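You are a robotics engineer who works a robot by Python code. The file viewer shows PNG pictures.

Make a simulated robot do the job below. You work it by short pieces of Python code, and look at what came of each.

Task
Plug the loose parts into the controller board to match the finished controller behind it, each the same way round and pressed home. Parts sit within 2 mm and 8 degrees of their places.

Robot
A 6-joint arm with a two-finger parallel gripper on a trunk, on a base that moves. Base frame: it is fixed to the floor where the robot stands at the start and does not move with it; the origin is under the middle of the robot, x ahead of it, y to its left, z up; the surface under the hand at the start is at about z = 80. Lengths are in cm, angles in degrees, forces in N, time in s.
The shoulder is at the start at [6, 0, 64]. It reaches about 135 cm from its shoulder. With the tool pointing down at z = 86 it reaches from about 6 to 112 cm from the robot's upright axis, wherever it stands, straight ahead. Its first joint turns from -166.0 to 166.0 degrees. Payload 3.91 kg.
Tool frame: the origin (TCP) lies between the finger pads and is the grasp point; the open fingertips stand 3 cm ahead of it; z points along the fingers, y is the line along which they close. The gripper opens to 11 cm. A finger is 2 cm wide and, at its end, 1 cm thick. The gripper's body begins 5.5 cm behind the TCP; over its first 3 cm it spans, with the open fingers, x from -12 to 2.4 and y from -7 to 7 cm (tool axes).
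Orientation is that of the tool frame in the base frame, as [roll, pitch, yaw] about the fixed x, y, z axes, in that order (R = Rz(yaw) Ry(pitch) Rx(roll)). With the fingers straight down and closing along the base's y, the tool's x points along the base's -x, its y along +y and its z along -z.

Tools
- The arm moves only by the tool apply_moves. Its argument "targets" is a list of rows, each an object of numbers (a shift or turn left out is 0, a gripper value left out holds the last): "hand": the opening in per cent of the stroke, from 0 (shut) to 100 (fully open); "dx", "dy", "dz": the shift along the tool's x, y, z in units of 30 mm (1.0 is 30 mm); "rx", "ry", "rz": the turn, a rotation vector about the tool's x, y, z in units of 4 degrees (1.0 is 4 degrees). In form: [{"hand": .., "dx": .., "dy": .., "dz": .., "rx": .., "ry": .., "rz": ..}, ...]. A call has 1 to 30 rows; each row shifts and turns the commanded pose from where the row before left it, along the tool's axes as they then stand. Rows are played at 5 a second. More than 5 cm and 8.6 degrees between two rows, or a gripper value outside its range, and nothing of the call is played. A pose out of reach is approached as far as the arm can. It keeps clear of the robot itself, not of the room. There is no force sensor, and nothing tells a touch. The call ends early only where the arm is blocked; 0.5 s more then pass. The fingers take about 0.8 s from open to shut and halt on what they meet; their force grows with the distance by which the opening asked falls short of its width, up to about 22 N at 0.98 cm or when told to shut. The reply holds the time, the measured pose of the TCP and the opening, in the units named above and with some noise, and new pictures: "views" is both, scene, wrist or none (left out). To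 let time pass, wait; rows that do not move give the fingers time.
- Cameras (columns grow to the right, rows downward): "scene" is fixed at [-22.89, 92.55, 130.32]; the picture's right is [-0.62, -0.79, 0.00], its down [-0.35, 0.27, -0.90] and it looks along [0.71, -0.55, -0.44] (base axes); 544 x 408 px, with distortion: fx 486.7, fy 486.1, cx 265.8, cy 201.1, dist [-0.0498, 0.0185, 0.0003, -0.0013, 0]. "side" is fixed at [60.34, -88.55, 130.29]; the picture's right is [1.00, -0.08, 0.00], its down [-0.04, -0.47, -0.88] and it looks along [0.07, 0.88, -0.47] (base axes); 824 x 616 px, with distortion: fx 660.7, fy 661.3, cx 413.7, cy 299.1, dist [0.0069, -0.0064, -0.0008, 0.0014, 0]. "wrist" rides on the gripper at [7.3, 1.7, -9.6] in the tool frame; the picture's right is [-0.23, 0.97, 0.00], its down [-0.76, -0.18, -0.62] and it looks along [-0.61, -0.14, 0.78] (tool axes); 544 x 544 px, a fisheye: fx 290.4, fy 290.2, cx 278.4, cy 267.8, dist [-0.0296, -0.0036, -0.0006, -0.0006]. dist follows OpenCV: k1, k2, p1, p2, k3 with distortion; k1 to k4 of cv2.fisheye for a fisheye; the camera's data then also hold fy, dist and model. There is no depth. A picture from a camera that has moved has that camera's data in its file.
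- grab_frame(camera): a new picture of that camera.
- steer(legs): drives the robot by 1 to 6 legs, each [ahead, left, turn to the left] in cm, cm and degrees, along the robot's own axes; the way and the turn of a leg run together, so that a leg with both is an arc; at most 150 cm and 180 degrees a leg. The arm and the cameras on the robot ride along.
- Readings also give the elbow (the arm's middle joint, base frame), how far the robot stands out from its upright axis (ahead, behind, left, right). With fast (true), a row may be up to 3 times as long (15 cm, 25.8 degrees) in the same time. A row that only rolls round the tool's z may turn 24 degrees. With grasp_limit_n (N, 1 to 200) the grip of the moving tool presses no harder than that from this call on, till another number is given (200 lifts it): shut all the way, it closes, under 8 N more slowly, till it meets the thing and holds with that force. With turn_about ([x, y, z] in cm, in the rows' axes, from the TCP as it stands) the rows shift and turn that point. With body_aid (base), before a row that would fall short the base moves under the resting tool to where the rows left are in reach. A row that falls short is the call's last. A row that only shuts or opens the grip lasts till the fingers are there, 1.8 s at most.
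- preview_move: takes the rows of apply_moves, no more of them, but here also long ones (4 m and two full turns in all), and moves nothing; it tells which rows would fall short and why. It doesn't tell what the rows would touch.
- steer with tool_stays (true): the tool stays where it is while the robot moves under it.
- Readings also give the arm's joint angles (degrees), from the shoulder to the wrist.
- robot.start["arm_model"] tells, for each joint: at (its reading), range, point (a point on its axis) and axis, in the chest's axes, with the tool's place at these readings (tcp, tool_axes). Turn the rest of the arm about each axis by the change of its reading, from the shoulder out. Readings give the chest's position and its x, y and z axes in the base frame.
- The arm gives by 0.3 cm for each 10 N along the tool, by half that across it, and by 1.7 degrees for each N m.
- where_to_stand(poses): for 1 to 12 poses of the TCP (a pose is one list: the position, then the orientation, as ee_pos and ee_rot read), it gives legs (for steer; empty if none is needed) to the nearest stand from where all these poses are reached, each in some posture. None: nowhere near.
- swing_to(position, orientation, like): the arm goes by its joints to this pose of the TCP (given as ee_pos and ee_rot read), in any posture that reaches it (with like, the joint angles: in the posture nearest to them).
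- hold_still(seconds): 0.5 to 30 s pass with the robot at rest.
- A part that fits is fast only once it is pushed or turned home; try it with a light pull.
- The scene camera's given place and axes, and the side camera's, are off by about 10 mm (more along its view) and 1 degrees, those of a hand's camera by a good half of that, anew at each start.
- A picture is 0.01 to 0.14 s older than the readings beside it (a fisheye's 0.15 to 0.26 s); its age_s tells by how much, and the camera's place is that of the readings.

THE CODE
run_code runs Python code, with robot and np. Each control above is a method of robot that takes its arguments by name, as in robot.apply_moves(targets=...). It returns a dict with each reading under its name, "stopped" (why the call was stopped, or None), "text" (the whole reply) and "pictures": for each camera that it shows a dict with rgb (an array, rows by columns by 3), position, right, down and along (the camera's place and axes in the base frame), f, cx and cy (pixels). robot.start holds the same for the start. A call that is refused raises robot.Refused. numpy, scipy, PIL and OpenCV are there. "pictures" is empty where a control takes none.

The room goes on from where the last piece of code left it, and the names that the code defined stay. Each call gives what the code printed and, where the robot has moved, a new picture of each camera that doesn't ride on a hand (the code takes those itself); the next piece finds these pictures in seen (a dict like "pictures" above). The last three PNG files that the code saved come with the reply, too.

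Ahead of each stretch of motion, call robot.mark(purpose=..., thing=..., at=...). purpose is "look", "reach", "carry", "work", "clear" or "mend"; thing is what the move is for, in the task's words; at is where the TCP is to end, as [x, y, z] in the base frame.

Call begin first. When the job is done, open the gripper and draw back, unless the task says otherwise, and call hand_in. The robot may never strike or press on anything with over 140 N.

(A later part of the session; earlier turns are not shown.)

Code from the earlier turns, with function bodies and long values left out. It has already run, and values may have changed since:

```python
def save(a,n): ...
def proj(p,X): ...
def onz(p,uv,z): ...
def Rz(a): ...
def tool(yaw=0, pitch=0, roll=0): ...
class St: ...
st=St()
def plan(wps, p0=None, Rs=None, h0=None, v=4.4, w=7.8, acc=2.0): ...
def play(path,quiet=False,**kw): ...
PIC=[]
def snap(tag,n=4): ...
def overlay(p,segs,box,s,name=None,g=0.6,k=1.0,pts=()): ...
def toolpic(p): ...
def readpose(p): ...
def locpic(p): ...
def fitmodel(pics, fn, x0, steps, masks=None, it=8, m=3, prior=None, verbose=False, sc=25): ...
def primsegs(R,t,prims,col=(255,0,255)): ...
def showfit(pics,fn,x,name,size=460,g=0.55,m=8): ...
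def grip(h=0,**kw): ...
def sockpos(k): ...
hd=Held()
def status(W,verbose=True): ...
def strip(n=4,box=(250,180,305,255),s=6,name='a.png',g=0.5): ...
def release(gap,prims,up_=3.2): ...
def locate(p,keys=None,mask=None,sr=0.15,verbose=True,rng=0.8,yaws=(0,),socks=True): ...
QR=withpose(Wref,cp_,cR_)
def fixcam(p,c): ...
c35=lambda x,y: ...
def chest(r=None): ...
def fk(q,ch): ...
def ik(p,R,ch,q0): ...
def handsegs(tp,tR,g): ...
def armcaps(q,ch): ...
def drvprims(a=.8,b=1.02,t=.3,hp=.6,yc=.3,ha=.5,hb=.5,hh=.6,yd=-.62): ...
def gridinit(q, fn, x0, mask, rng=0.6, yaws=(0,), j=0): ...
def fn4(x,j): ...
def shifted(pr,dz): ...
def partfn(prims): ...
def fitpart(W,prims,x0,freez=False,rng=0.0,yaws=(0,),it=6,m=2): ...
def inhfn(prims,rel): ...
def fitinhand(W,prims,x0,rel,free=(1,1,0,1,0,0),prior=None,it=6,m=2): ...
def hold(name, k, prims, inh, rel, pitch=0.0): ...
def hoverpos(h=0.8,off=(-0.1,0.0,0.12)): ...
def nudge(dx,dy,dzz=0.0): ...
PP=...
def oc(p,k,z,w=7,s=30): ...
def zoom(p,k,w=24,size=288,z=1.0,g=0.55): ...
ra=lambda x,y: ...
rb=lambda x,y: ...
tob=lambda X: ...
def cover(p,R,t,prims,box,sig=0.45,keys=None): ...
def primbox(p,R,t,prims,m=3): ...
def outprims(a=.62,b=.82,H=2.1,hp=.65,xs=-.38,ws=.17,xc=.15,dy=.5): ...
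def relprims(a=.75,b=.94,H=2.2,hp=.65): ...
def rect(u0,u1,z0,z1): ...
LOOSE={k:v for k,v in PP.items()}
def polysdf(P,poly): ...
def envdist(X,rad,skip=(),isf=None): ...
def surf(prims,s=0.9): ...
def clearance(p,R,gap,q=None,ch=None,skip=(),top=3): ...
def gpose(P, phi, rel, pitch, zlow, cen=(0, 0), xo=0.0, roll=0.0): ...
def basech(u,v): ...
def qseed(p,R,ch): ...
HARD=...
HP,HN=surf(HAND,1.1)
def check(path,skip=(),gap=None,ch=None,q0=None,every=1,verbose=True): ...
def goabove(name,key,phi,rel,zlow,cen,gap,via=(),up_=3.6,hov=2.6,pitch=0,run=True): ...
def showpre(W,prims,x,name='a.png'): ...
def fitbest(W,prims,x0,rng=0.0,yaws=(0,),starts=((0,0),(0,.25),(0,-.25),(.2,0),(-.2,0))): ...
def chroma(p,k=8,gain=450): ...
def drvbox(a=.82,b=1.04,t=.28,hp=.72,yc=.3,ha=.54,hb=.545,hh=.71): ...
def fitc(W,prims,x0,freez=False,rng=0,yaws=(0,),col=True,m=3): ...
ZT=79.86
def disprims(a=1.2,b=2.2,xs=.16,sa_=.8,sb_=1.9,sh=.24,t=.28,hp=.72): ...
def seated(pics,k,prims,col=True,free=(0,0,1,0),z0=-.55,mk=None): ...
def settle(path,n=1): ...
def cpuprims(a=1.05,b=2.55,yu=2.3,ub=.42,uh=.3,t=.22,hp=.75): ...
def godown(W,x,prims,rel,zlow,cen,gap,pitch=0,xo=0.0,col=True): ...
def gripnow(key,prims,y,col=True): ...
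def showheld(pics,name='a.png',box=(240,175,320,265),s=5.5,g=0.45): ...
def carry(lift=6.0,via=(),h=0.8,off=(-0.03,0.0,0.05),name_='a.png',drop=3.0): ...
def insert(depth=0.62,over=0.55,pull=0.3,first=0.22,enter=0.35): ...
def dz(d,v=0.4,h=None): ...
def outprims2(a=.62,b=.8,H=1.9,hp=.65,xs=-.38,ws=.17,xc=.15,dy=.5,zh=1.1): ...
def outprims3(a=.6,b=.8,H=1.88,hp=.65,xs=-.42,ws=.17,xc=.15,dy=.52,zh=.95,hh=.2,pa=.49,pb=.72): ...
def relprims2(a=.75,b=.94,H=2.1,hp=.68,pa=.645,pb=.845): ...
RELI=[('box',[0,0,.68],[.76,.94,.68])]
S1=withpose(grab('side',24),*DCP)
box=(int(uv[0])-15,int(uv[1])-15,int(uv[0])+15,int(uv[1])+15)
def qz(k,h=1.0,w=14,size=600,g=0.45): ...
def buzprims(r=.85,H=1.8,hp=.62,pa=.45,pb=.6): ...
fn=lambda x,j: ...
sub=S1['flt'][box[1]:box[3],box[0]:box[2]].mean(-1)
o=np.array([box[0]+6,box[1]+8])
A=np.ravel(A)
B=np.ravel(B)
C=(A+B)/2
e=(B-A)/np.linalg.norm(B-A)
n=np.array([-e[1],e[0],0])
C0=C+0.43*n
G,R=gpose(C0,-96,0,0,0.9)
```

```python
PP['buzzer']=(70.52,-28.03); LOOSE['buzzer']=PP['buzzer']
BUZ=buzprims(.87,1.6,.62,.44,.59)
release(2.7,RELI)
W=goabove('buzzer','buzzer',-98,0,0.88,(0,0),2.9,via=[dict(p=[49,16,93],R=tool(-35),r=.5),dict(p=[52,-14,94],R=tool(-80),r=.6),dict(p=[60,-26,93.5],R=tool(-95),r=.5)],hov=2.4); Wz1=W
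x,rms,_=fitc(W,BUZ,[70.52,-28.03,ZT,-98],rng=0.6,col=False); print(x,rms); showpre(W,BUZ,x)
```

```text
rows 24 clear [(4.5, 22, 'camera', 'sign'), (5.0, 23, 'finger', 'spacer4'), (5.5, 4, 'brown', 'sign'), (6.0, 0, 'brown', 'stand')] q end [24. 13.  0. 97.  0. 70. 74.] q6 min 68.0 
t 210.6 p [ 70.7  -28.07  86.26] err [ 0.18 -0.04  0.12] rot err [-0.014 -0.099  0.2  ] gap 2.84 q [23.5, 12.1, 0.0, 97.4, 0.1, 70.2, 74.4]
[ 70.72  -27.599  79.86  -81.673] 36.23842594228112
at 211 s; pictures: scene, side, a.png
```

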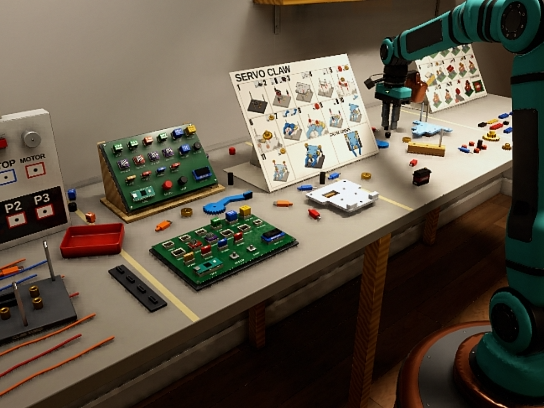

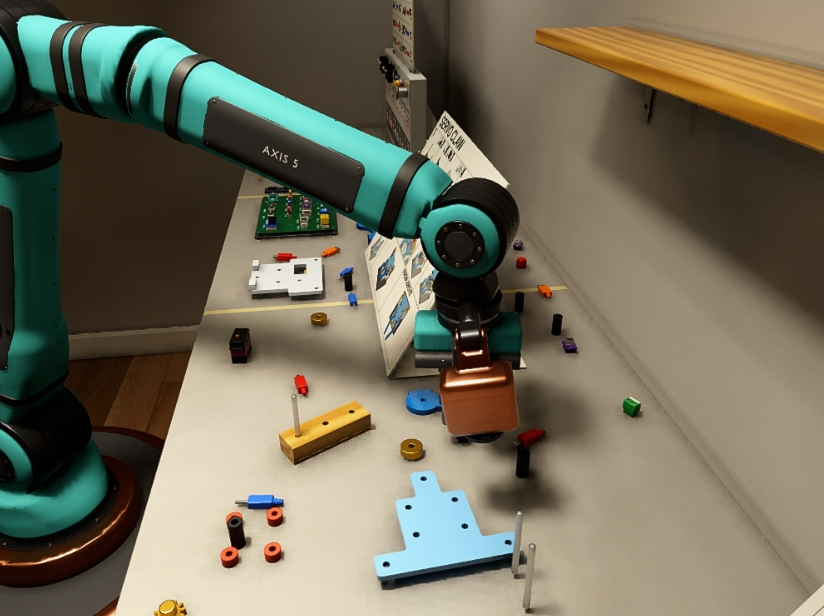

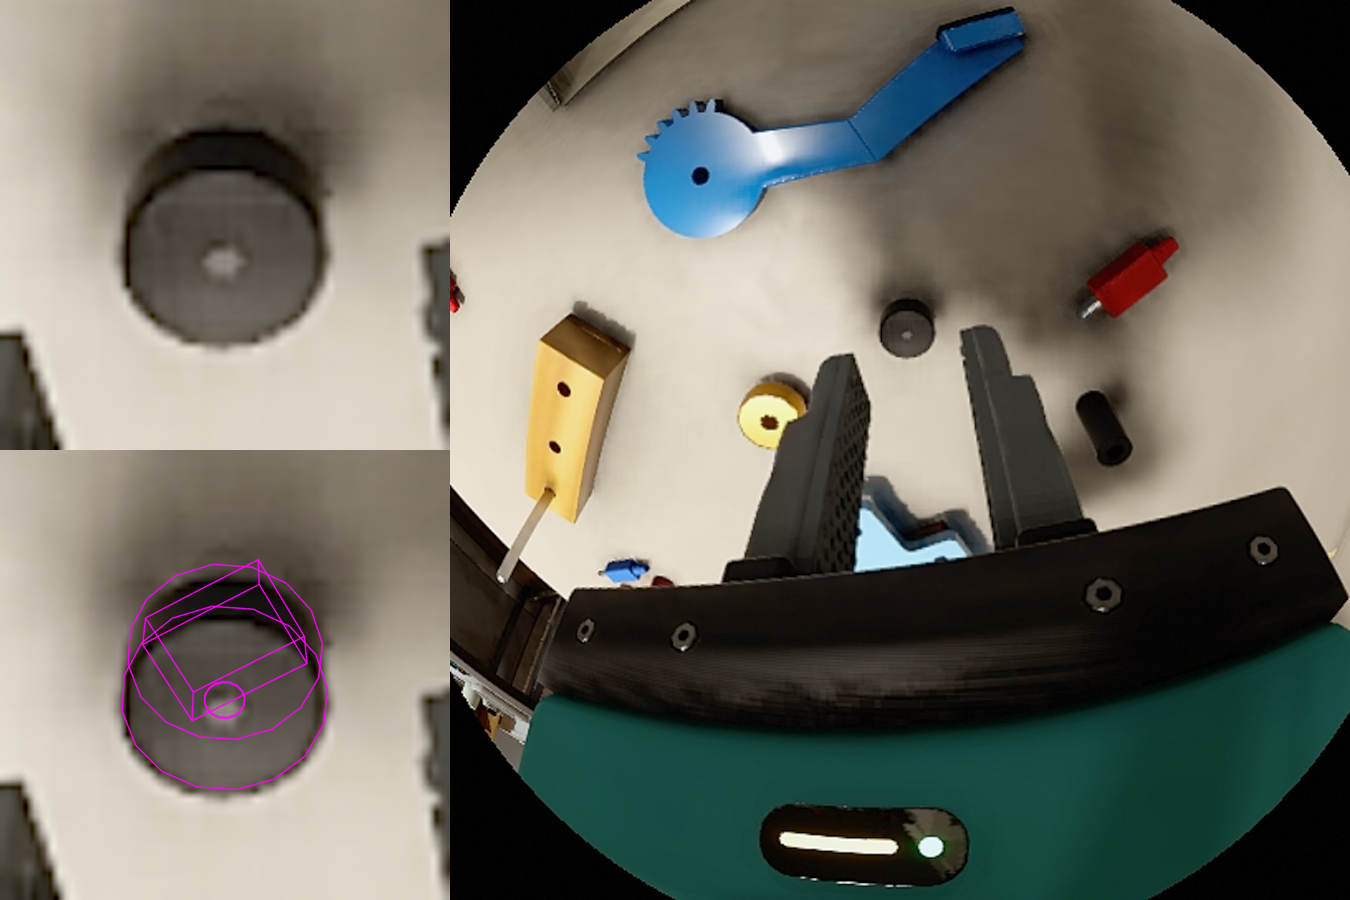

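```python
q=locpic(Wz1); uv=proj(q,[70.7,-27.7,ZT+1.2])[0]; bx=(int(uv[0])-22,int(uv[1])-26,int(uv[0])+22,int(uv[1])+22)
print(np.round(q['flt'][bx[1]:bx[1]+22,bx[0]+4:bx[2]-4].mean(-1)).astype(int))
def clipd(p,lo,hi):
    q=dict(p); f=np.asarray(p['flt'],np.float32); q['flt']=(np.clip(f,lo,hi)-lo)*(200/(hi-lo)); return q
fn=lambda x,j:(Rz(x[3]),x[:3],buzprims(*x[4:]))
xx,rms,sd,out=fitmodel([clipd(q,0,30)],fn,[70.72,-27.7,ZT,-98,.86,1.6,.8,.44,.59],[.03,.03,0,0,.02,0,.03,0,0],None,it=10,m=2); print(xx,rms,sd)
save(showfit([q],fn,xx,None,size=600,m=6,g=0.3),'a.png')
```

```text
[[78 69 64 59 54 50 48 47 44 42 38 40 41 42 42 41 40 41 41 40 40 40 39 40 37 36 37 39 39 40 41 43 44 46 47 50]
 [74 67 61 56 51 47 46 44 42 39 36 38 39 39 39 39 39 39 40 37 37 36 35 35 34 34 33 36 36 37 38 40 41 43 45 48]
 [72 66 59 53 49 46 43 41 38 36 36 37 37 36 37 36 36 36 36 34 34 32 30 30 30 30 30 30 31 33 36 37 38 40 45 48]
 [69 63 54 49 45 41 39 38 37 36 34 35 36 35 35 34 34 30 27 32 31 30 28 28 29 28 28 29 29 29 31 33 35 36 41 46]
 [65 59 52 47 43 39 38 38 38 35 34 34 34 34 33 27 25 24 23 22 22 24 26 25 26 26 26 27 27 27 29 31 34 35 38 41]
 [62 56 52 46 41 38 37 38 36 35 34 36 37 35 30 28 27 27 26 25 24 24 23 26 27 27 25 25 26 27 26 26 29 35 36 38]
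 [61 54 51 44 39 36 36 36 36 35 34 35 35 31 28 29 28 28 28 26 25 23 22 21 26 25 25 24 23 24 24 24 26 33 35 37]
 [59 52 50 42 37 35 34 35 36 37 35 36 34 31 27 25 25 23 21 22 23 23 21 21 25 25 25 24 20 22 24 25 25 32 35 36]
 [57 50 47 40 34 33 31 32 37 39 41 34 31 28 20 16 14 11  7 12 15 16 16 18 18 22 25 24 17 20 22 23 24 29 32 36]
 [56 46 38 33 29 27 24 29 32 34 41 22  8  2  1  1  1  0  0  1  1  1  1  1  1 12 20 20 18 18 17 16 17 19 23 30]
 [52 44 38 33 30 28 27 28 27 20  7  3  2  1  2  2  2  1  1  2  1  1  1  1  1  2  5 12 19 18 16 14 18 20 24 30]
 [54 48 40 35 31 28 29 20 12  7  2  2  2  3  3  2  2  2  2  2  2  2  1  2  1  1  1  3  7 13 15 14 17 19 23 29]
 [57 50 43 37 33 30 22 12  5  3  4  3  3  3  3  2  2  2  2  2  2  2  2  2  2  2  2  1  2  7 11 16 18 19 24 30]
 [58 52 45 41 36 28 14  8  5  5  5  4  3  3  3  3  3  2  2  2  2  2  2  2  2  2  2  2  2  2  7 14 18 19 23 32]
 [64 57 49 45 34 18 11  9  6  6  5  4  3  2  2  2  3  3  2  3  2  1  2  2  2  2  2  3  3  2  3  8 16 16 22 31]
 [67 61 52 45 31 15 11  9  7  5  4  3  2  2  1  1  1  1  1  1  1  1  1  1  2  2  2  3  3  2  3  5 13 16 27 40]
 [72 67 61 43 27 17 14 10  6  3  2  2  8 15 19 23 28 30 30 29 24 21 16  3  2  1  2  3  3  2  3  4  9 13 27 43]
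 [78 73 65 41 24 17  9  6  3  3  7 13 22 28 28 30 33 34 32 33 29 27 25 18 15  9  4  1  1  3  4  6  8 14 28 47]
 [83 77 60 37 23 13  4  4  7 11 18 23 29 32 31 31 31 31 29 29 28 27 28 26 24 18 12  8  2  2  3  5  9 16 27 43]
 [87 82 49 33 19  7  1 10 19 25 25 27 29 29 30 30 31 30 28 29 28 28 27 25 25 24 24 23 10  4  2  3  9 16 23 35]
 [90 83 42 28 13  1  3 24 31 30 28 30 31 31 32 32 33 33 31 33 32 32 32 29 29 30 32 33 26 13  3  1  6 17 39 69]
 [93 86 42 15  4  6 26 25 25 24 23 25 27 27 28 28 29 29 27 29 27 27 28 25 25 25 26 26 22 23 16  1  2 13 45 85]]
[ 70.691 -27.701  79.86  -98.      0.812   1.6     0.396   0.44    0.59 ] 31.643307195362233 [0.003 0.004 0.    0.    0.003 0.    0.01  0.    0.   ]
at 211 s; pictures: a.png
```

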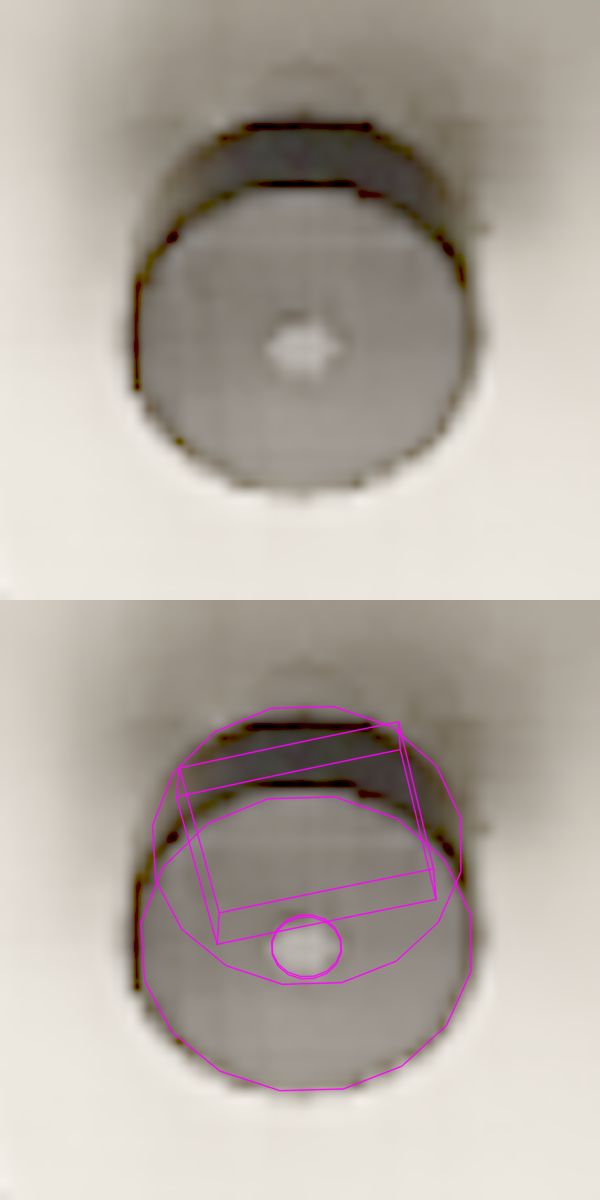

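```python
def dotpos(W,P,H,rad=3.5):
    q=locpic(W); uv=proj(q,np.r_[P[:2],ZT+H])[0]; I=q['flt'].mean(-1)
    for it in range(4):
        x0,y0=int(round(uv[0]))-8,int(round(uv[1]))-8; s=I[y0:y0+17,x0:x0+17]; yy,xx_=np.mgrid[y0:y0+17,x0:x0+17]; d=np.hypot(xx_-uv[0],yy-uv[1])
        bg=np.median(s[(d>5)&(d<8)]); w=np.clip(s-bg-0.15*(s[d<5].max()-bg),0,None)*(d<rad+1.5); uv=np.array([(w*xx_).sum(),(w*yy).sum()])/w.sum()
    return np.ravel(onz(q,uv,ZT+H)),uv
BUZ=buzprims(.86,1.55,.68,.44,.59)
P1,uv1=dotpos(Wz1,[70.69,-27.7],1.55); print(P1,uv1)
tp,tR=readpose(Wz1); off=0.6*(tp-st.cp); off[2]=0.02+0.5*off[2]
G,R=gpose(P1[:2],-98,0,0,0.9)
play(settle(plan([dict(p=G-off,R=R,v=1.0)],acc=1.5)),quiet=True)
Wz2=snap('at',16); P2,uv2=dotpos(Wz2,P1,1.55); tp,tR=readpose(Wz2); yb=np.r_[P2[:2],ZT,-98]; print(P2,tR.T@(yb[:3]-tp),tp-st.cp)
save(showfit([locpic(Wz2)],partfn(BUZ),yb,None,size=600,m=6,g=0.3),'a.png')
```

```text
[ 70.654 -27.745  81.41 ] [275.763 202.396]
[ 70.593 -27.685  81.41 ] [ 0.099 -0.076  4.176] [ 0.123 -0.078  0.313]
at 212 s; pictures: scene, side, a.png
```

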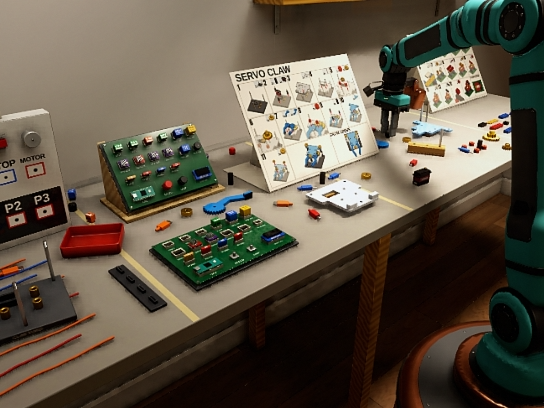

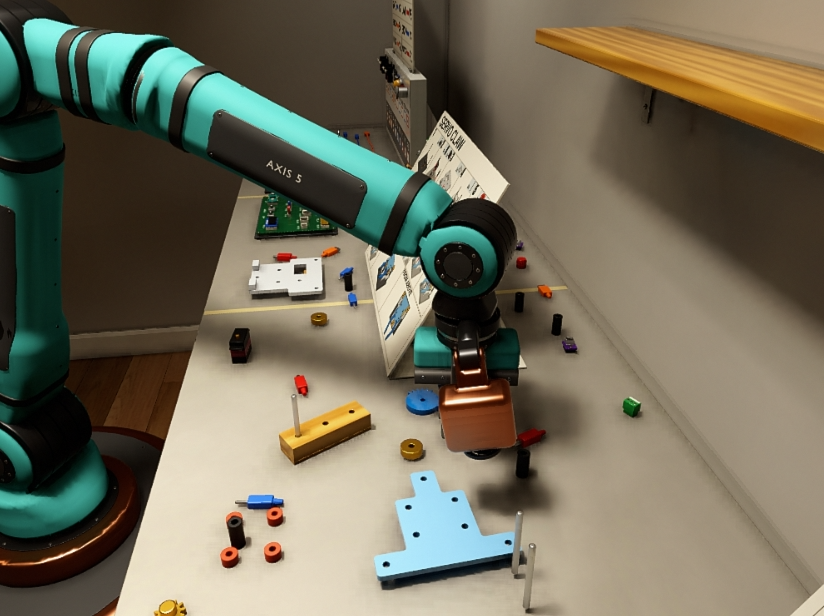

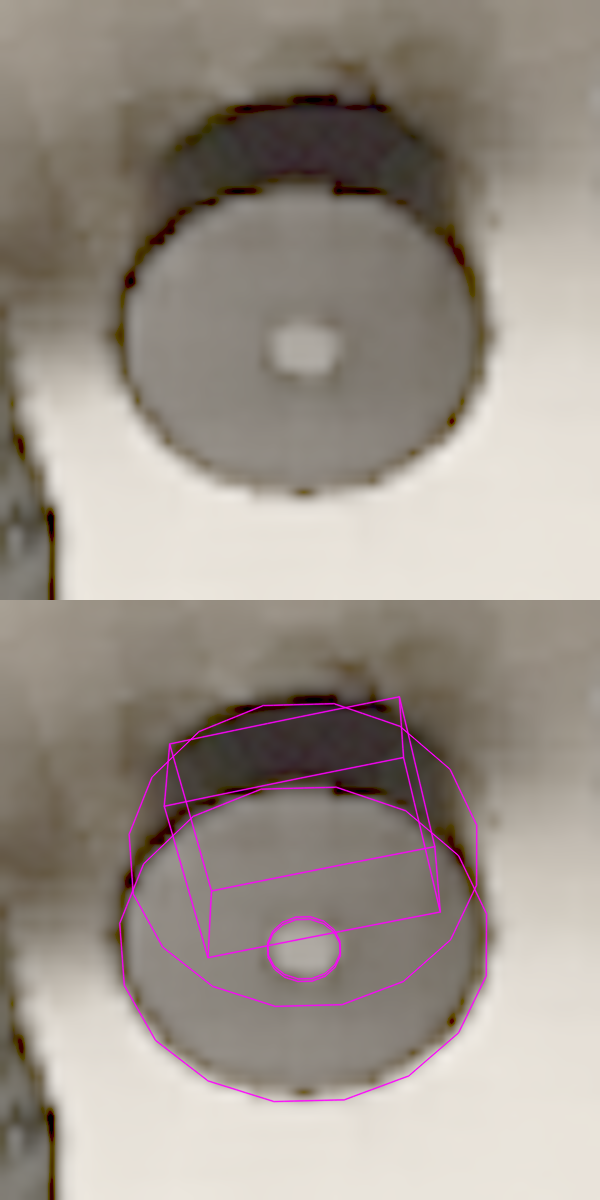

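```python
play(settle(plan([dict(p=st.cp+[-0.03,0.04,-0.26],v=0.4)],acc=1)),quiet=True)
Wz3=snap('at',30); P3,uv3=dotpos(Wz3,P2,1.55); tp,tR=readpose(Wz3); yb=np.r_[P3[:2],ZT,-98]; print(P3,tR.T@(yb[:3]-tp),tp-st.cp)
q=locpic(Wz3); bx=(int(uv3[0])-22,int(uv3[1])-30,int(uv3[0])+22,int(uv3[1])-2)
print(np.round(q['flt'][bx[1]+3:bx[1]+17,bx[0]+5:bx[2]-5].mean(-1)).astype(int))
a=overlay(q,[],bx,26,g=0.5,k=6); b=overlay(q,primsegs(Rz(-98),yb[:3],BUZ[:2]),bx,26,g=0.5,k=6); save(np.vstack([a,b]),'a.png')
```

```text
[ 70.691 -27.692  81.41 ] [-0.099  0.074  3.73 ] [0.131 0.092 0.127]
[[24 24 24 23 24 23 24 26 27 21 20 24 20 16 11  8  9  9  9  9  8 12 12 11  6 11 15 15 11 10 11 12 11  9]
 [22 22 21 20 19 18 17 19 26 18 11 10  6  4  4  2  2  2  2  2  3  4  3  3  1  4  8 11 13  7  6  7  8  8]
 [22 22 21 20 19 17 15 11 14  8  4  2  1  1  1  1  1  1  1  1  1  1  1  1  1  0  3  7 11  7  6  5  6  7]
 [22 23 23 21 21 18 12  4  1  1  1  1  1  1  1  1  1  1  1  1  1  1  1  1  1  1  0  2  5  7  6  6  7  8]
 [22 23 24 22 22 11  4  1  0  1  1  1  2  1  1  1  1  1  1  1  1  1  1  1  1  1  1  1  1  5  7  6  7  7]
 [23 25 23 18  7  2  1  1  1  1  1  1  1  1  1  1  1  1  1  1  1  1  1  1  1  1  1  1  1  4  5  5  5  6]
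 [23 22 17  8  2  1  1  1  1  1  1  1  1  1  1  1  1  1  1  1  1  1  1  1  1  1  1  2  2  3  4  5  5  5]
 [24 18  8  1  1  1  1  1  1  1  1  1  1  1  1  1  1  1  1  1  1  1  1  1  1  1  1  2  2  3  4  5  7  4]
 [24 11  2  0  2  1  1  1  1  1  1  1  1  1  1  1  1  1  1  1  1  1  1  1  1  1  2  2  2  3  4  7 11  5]
 [19  7  1  2  2  2  1  1  1  1  1  1  2  1  1  1  2  2  2  2  1  1  1  1  1  1  2  2  2  3  5  8 11 13]
 [10  4  1  2  2  1  1  1  2  2  2  2  2  1  1  1  1  1  1  1  1  1  1  2  2  2  2  2  2  4  5  7  9 17]
 [ 7  3  2  2  2  2  2  2  3  2  1  2  3  4  6  8  9  9  9  8  6  2  2  2  1  2  2  1  2  3  4  6  7 18]
 [ 7  4  2  2  2  2  4  3  5  5  6  8 10 12 15 18 22 21 20 18 13  7  5  5  3  1  2  2  2  2  3  5  8 17]
 [ 9  4  2  2  3  8  7  4  3 15 26 32 32 29 26 23 23 22 21 19 18 18 18 16 10  5  2  1  1  2  2  4  7 16]]
at 213 s; pictures: scene, side, a.png
```

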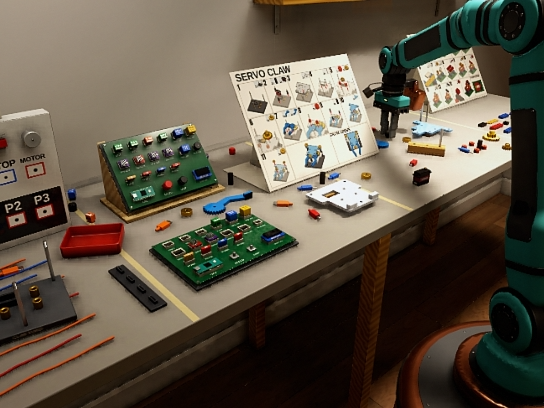

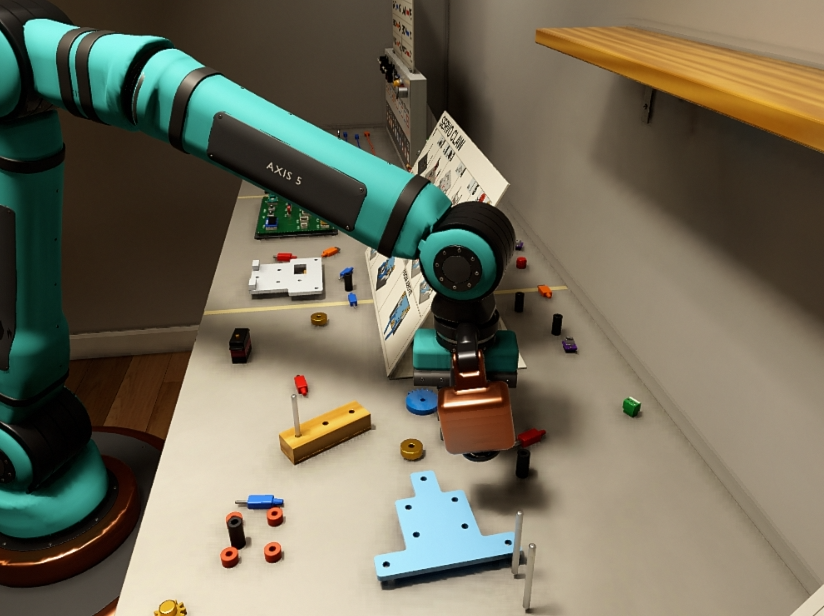

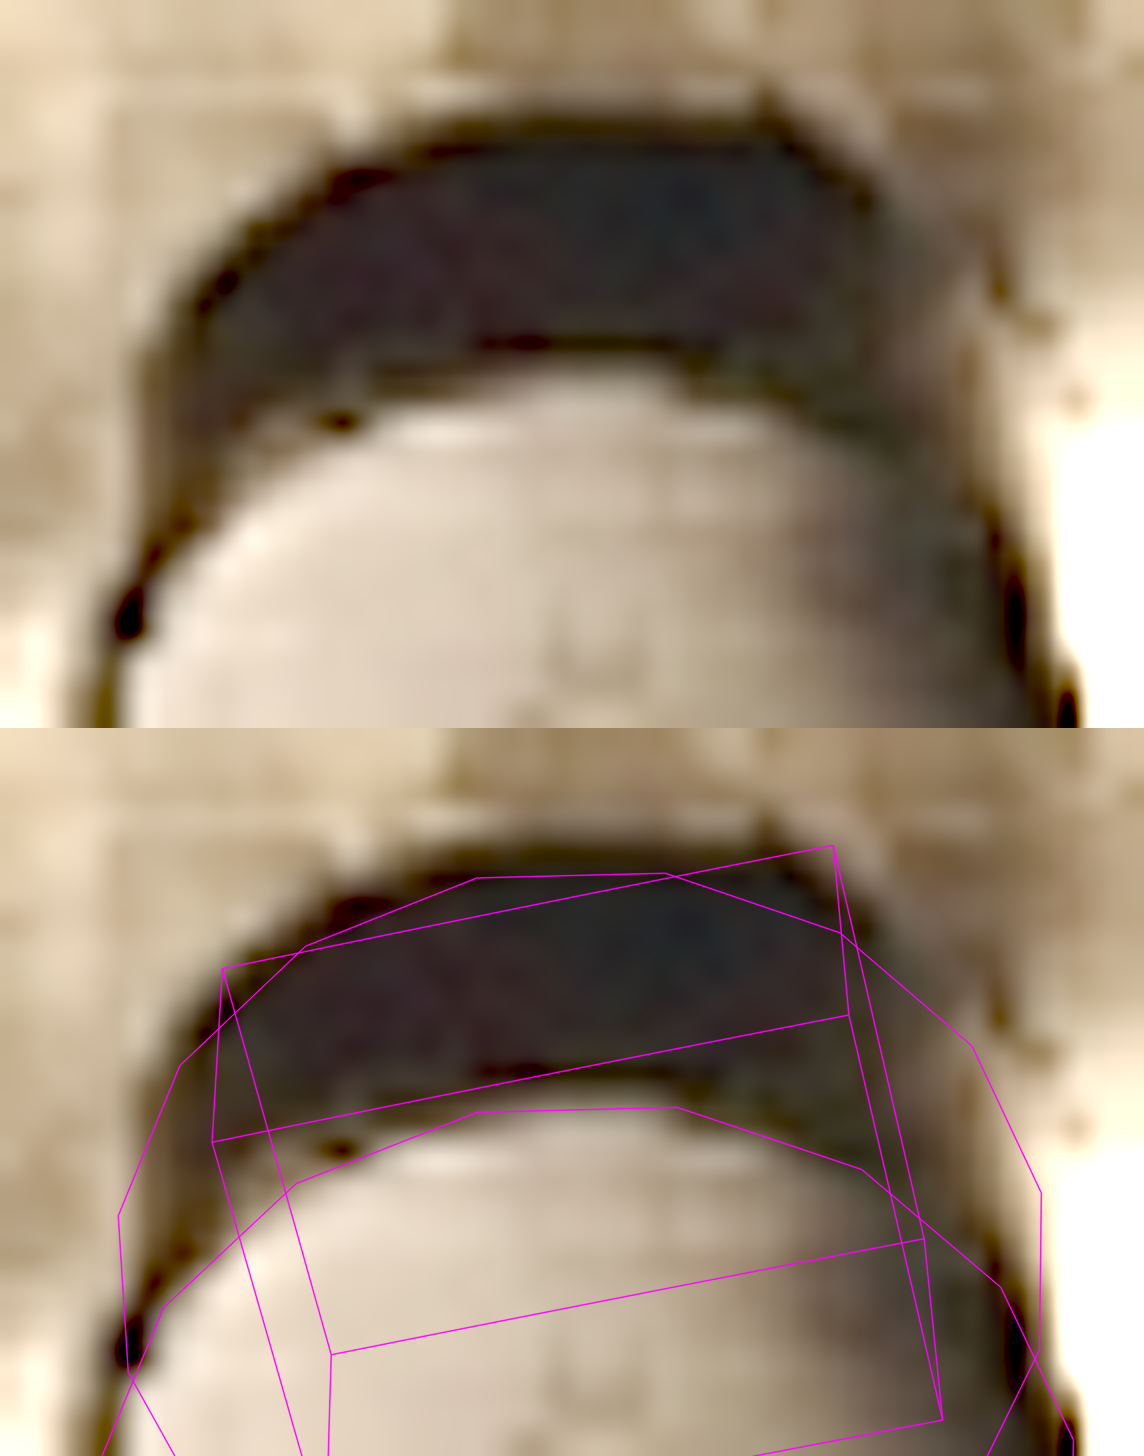

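```python
play(settle(plan([dict(p=st.cp+[0.03,-0.05,0.2],v=0.4)],acc=1)),quiet=True)
Wz4=snap('at',12); P4,uv4=dotpos(Wz4,P3,1.6); tp,tR=readpose(Wz4); yb=np.r_[P4[:2],ZT,-96]; print(P4,tR.T@(yb[:3]-tp),tp-st.cp)
```

```text
[ 70.643 -27.696  81.46 ] [-0.086  0.017  3.78 ] [ 0.107  0.117 -0.024]
at 213 s; pictures: scene, side
```

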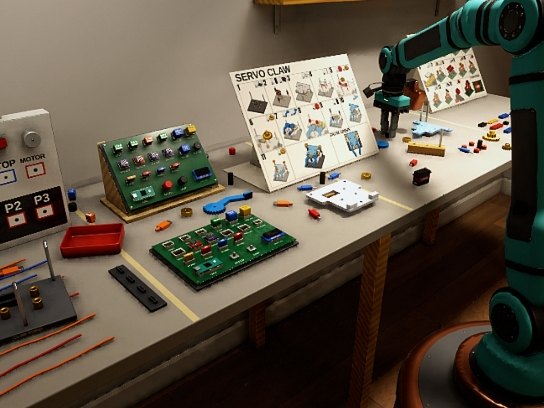

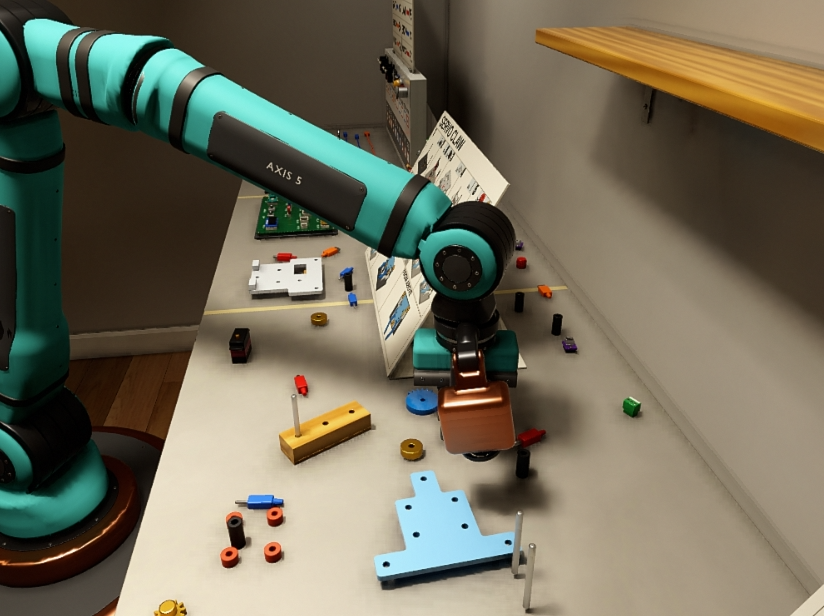

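```python
BUZ=buzprims(.85,1.6,.62,.44,.58)
grip(0); Wz5=snap('gripped',12); LOOSE.pop('buzzer',None)
P5,uv5=dotpos(Wz5,P4,1.6); tp,tR=readpose(Wz5); inh=tR.T@(np.r_[P5[:2],ZT]-tp); print(inh,uv4,uv5)
assert 1.5<st.last['finger_gap']<1.85
hold('buzzer','BUZ1',BUZ,[inh[0]+0.03,0,3.78],1.5,0)
W=carry(lift=8,via=[dict(p=[59,-25,94.5],R=tool(-93),r=.5),dict(p=[51,-12,94.5],R=tool(-78),r=.6),dict(p=[47,16,93],R=tool(-35),r=.5)],off=(-0.03,-0.03,0.08),h=0.7)
```

```text
t 214.0 p [ 70.79 -27.65  83.74] err [0.265 0.077 0.077] rot err [ 0.099 -0.014  0.2  ] gap 1.66 q [23.2, 12.6, 0.0, 99.4, 0.1, 67.8, 74.6]
[-0.11  -0.027  3.864] [280.837 234.441] [279.961 234.06 ]
rows 24 clear [(4.2, 0, 'camera', 'sign'), (6.1, 0, 'finger', 'spacer4'), (7.1, 4, 'finger', 'woodpin'), (7.3, 23, 'brown', 'board')] q end [-44.   1.   0. 111.  -0.  68.  42.] q6 min 68.0 
t 220.4 p [48.47 40.16 86.54] err [ 0.067 -0.114  0.412] rot err [0.   0.   0.15] gap 1.66 q [-43.5, 1.0, 0.0, 110.7, 0.0, 68.1, 41.8]
locate hover socks 4 labels 14 coarse [0. 0.] rms 0.071 tool-read [ 0.113  0.127 -0.204] [-0.102 -0.102  0.187]
   plug-socket (board axes) [0.227 0.133 0.776] rot [-0.044 -0.063  0.359] actual-cmd [0.186 0.117 0.156]
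at 220 s; pictures: scene, side, a.png
```

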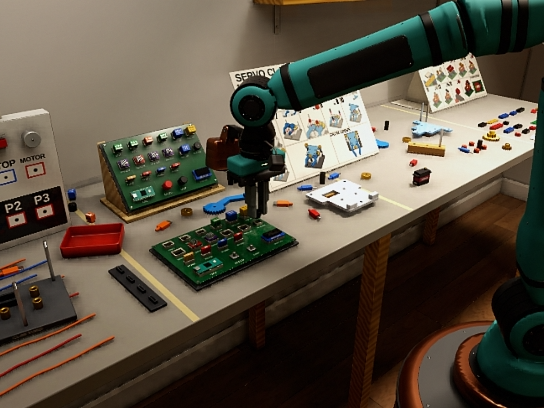

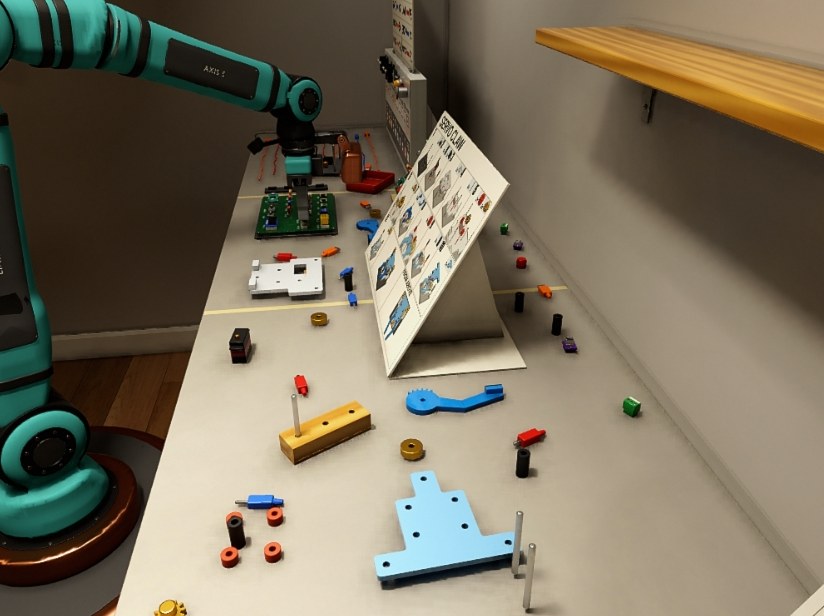

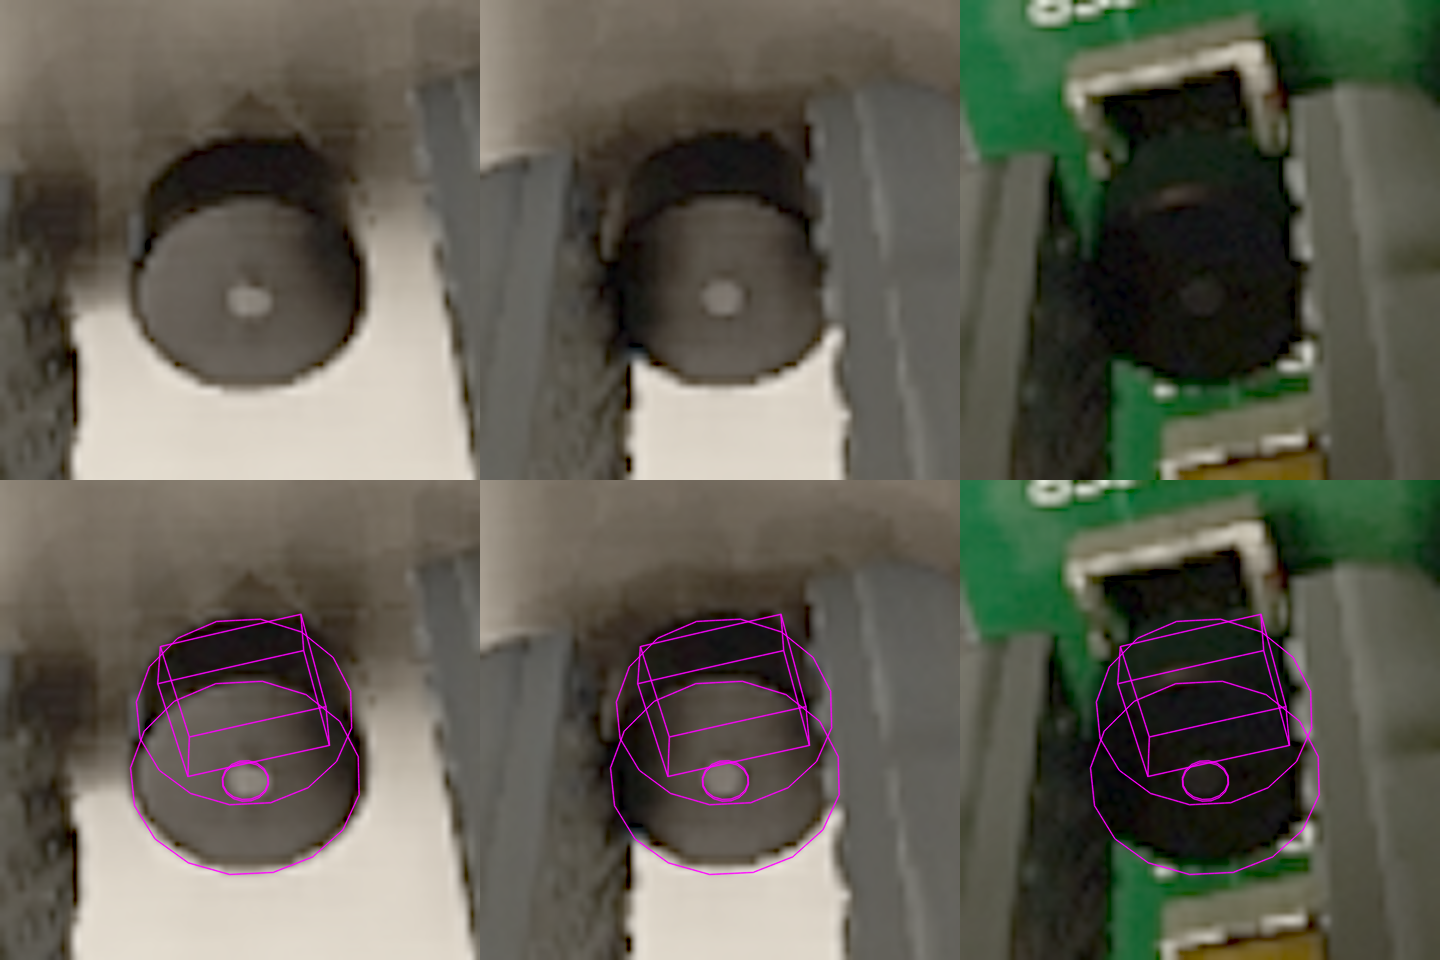

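```python
hd.plug[0]=-0.05; hd.plug[2]=3.81
ok=insert(pull=0.3); print(ok)
strip(5,box=(243,180,313,258),s=4.6,g=0.4)
```

```text
plug-socket (board axes) [ 0.043 -0.054  0.226] rot [-0.123 -0.023 -0.084] actual-cmd [0.231 0.074 0.162]
   plug-socket (board axes) [-0.099 -0.041 -0.128] rot [-0.125 -0.109 -0.143] actual-cmd [0.119 0.038 0.383]
   plug-socket (board axes) [-0.018  0.036 -0.432] rot [-0.115 -0.082 -0.132] actual-cmd [0.082 0.063 0.08 ]
   plug-socket (board axes) [ 0.015  0.019 -0.633] rot [-0.14  -0.223 -0.168] actual-cmd [0.106 0.049 0.699]
   plug-socket (board axes) [ 0.009  0.019 -0.718] rot [-0.314 -0.053 -0.178] actual-cmd [ 0.111  0.061 -0.223]
pressed to -0.633 force 18 N; after pull -0.718 pull 13 N
True
at 225 s; pictures: scene, side, a.png
```

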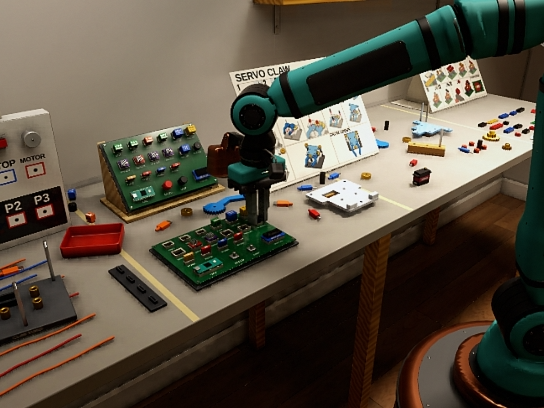

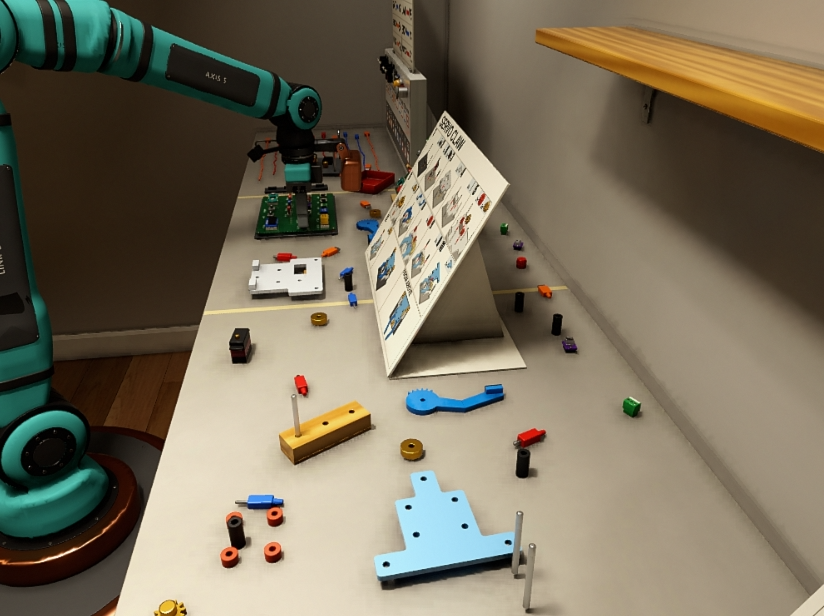

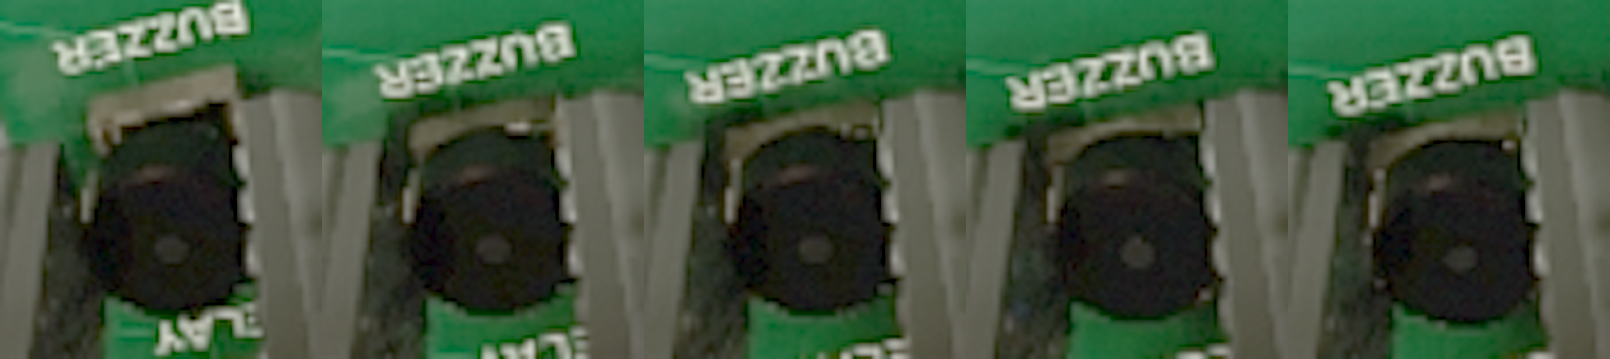

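```python
def dotz(q,S,uv0=None,rad=3.5):
    uv=proj(q,S+[0,0,1.0])[0] if uv0 is None else uv0; I=q['flt'].mean(-1)
    for it in range(5):
        x0,y0=int(round(uv[0]))-8,int(round(uv[1]))-8; s=I[y0:y0+17,x0:x0+17]; yy,xx_=np.mgrid[y0:y0+17,x0:x0+17]; d=np.hypot(xx_-uv[0],yy-uv[1])
        bg=np.median(s[(d>5)&(d<8)]); w=np.clip(s-bg-0.25*(s[d<5].max()-bg),0,None)*(d<rad+1.5); uv=np.array([(w*xx_).sum(),(w*yy).sum()])/w.sum()
    zs=np.arange(0,2,.005); e=np.linalg.norm(proj(q,S+np.outer(zs,[0,0,1]))-uv,axis=1); return zs[e.argmin()],e.min()
Wl=snap('check',20); locate(Wl)
for w in PIC[-6:]: print(w['tag'],dotz(locpic(w),sockpos('BUZ1'),proj(toolpic(w),hd.plug-[0,0,1.65])[0]),status(w,False)[0])
print('ref',dotz(QR,sockpos('BUZ1')))
```

```text
locate check socks 3 labels 12 coarse [-0.003  0.05 ] rms 0.072 tool-read [ 0.071  0.023 -0.155] [-0.014 -0.133  0.101]
mouth (np.float64(1.92), np.float64(1.6149579286113305)) [ 0.043 -0.054  0.226]
in (np.float64(1.325), np.float64(2.009238673085951)) [-0.099 -0.041 -0.128]
nudge (np.float64(1.135), np.float64(0.11723891940675243)) [-0.018  0.036 -0.432]
pressed (np.float64(1.05), np.float64(0.01426932890770495)) [ 0.015  0.019 -0.633]
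pull (np.float64(1.08), np.float64(0.6100895034584719)) [ 0.009  0.019 -0.718]
check (np.float64(1.08), np.float64(0.5762518698915838)) [ 0.009  0.019 -0.718]
ref (np.float64(1.09), np.float64(0.20182458752996252))
at 225 s; pictures: none, as the robot has not moved
```

```python
for k,v in HARD.items(): LOOSE[k]=tuple(v[0]); PP[k]=tuple(v[0])
def handsearch(k,pitches=range(-45,46,5),rolls=(0,),rels=(0,90,180,270),zl=None):
    P,phi,zlow,cen,gap=HARD[k]; out=[]
    for rel in rels:
        for pitch in pitches:
            for roll in rolls:
                G,R=gpose(P,phi,rel,pitch,zl or zlow,cen,0,roll); c=clearance(G,R,gap,skip=(k,'table'),top=2)
                ct=(HP@R.T+G)[:,2].min()-ZT
                out.append((min(c[0][0],round(ct,1)),rel,(phi-rel+180)%360-180,pitch,roll,c[0][1:],c[1]))
    return out
import time; t0=time.time()
for k in ['greenB','purpleB','purpleC','greenC','orange','blueB']:
    o=handsearch(k); print(k)
    for rel in (0,90,180,270):
        L=[r for r in o if r[1]==rel]; b=max(L,key=lambda r:r[0])
        print('  rel',rel,'yaw',b[2],' '.join(f"{r[3]}:{r[0]}" for r in L if r[0]>-0.5),b[5:])
print(time.time()-t0)
```

```text
greenB
  rel 0 yaw -152 -40:-0.2 -35:0.9 -30:2.1 -25:2.1 -20:1.0 -15:-0.1 (('brown', 'spacer4'), (3.3, 'camera', 'wall'))
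  rel 90 yaw 118 -40:-0.3 -35:-0.3 -30:-0.0 -25:1.1 -20:1.9 -15:1.5 -10:1.2 -5:0.9 0:0.5 5:0.0 (('rail', 'wall'), (2.2, 'brown', 'purpleB'))
  rel 180 yaw 28 35:0.4 40:1.4 45:2.1 (('camera', 'spacer4'), (2.5, 'brown', 'wall'))
  rel 270 yaw -62 15:-0.4 20:-0.0 25:0.4 30:0.9 35:1.3 40:1.8 45:1.2 (('brown', 'wall'), (2.4, 'camera', 'purpleB'))
purpleB
  rel 0 yaw -3  (('brown', 'wall'), (-0.3, 'wrist', 'sign'))
  rel 90 yaw -93 -35:-0.1 -30:0.2 -25:1.3 -20:2.5 -15:3.5 -10:3.4 -5:3.3 0:3.3 5:3.1 10:3.0 15:2.8 20:2.6 25:2.3 30:2.0 35:1.8 40:1.5 45:1.2 (('finger', 'spacer1'), (3.5, 'rail', 'wall'))
  rel 180 yaw 177 -15:-0.3 -10:-0.1 -5:0.0 0:-0.3 (('brown', 'gusR'), (0.8, 'camera', 'wall'))
  rel 270 yaw 87 -40:-0.0 -35:0.9 -30:0.9 -25:1.3 -20:2.0 -15:2.8 -10:3.0 -5:3.1 0:3.3 5:3.3 10:3.4 15:3.5 20:3.5 25:3.6 30:3.6 35:3.6 40:3.7 45:3.4 (('finger', 'spacer1'), (3.9, 'rail', 'wall'))
purpleC
  rel 0 yaw 157 -20:-0.2 -15:0.2 (('brown', 'stand'), (0.6, 'camera', 'wall'))
  rel 90 yaw 67 25:-0.4 30:0.1 35:0.6 40:1.1 45:1.6 (('brown', 'wall'), (3.3, 'camera', 'signfoot'))
  rel 180 yaw -23 35:-0.4 40:-0.4 (('brown', 'wall'), (-0.1, 'camera', 'stand'))
  rel 270 yaw -113 -40:-0.0 -35:1.1 -30:1.8 -25:1.5 -20:1.0 -15:0.5 -10:-0.1 (('rail', 'wall'), (2.2, 'brown', 'signfoot'))
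greenC
  rel 0 yaw 157  (('brown', 'stand'), (-2.9, 'camera', 'wall'))
  rel 90 yaw 67 20:-0.1 25:0.3 30:0.8 35:1.3 40:1.8 45:1.5 (('brown', 'wall'), (2.2, 'camera', 'gusL'))
  rel 180 yaw -23  (('brown', 'wall'), (-3.4, 'camera', 'stand'))
  rel 270 yaw -113 -40:-0.2 -35:0.7 -30:1.5 -25:1.0 -20:0.9 -15:0.9 -10:0.6 -5:0.1 0:-0.3 (('rail', 'stand'), (1.6, 'brown', 'redknob'))
orange
  rel 0 yaw -68  (('wrist', 'panelknobs'), (-2.0, 'body', 'panel'))
  rel 90 yaw -158 -25:-0.4 -20:-0.4 -15:-0.2 -10:-0.0 -5:0.1 (('body', 'stand'), (0.1, 'wrist', 'panel'))
  rel 180 yaw 112  (('camera', 'stand'), (-1.1, 'wrist', 'panel'))
  rel 270 yaw 22 5:0.1 10:-0.2 (('body', 'stand'), (0.1, 'wrist', 'panel'))
blueB
  rel 0 yaw 76 -10:-0.4 -5:-0.1 0:0.1 5:-0.2 (('camera', 'stand'), (0.3, 'brown', 'wall'))
  rel 90 yaw -14  (('brown', 'wall'), (-1.7, 'wrist', 'panel'))
  rel 180 yaw -104 10:-0.3 15:-0.1 (('body', 'wall'), (-0.1, 'brown', 'stand'))
  rel 270 yaw 166  (('brown', 'panel'), (-1.0, 'camera', 'wall'))
5.3706066608428955
at 225 s; pictures: none, as the robot has not moved
```

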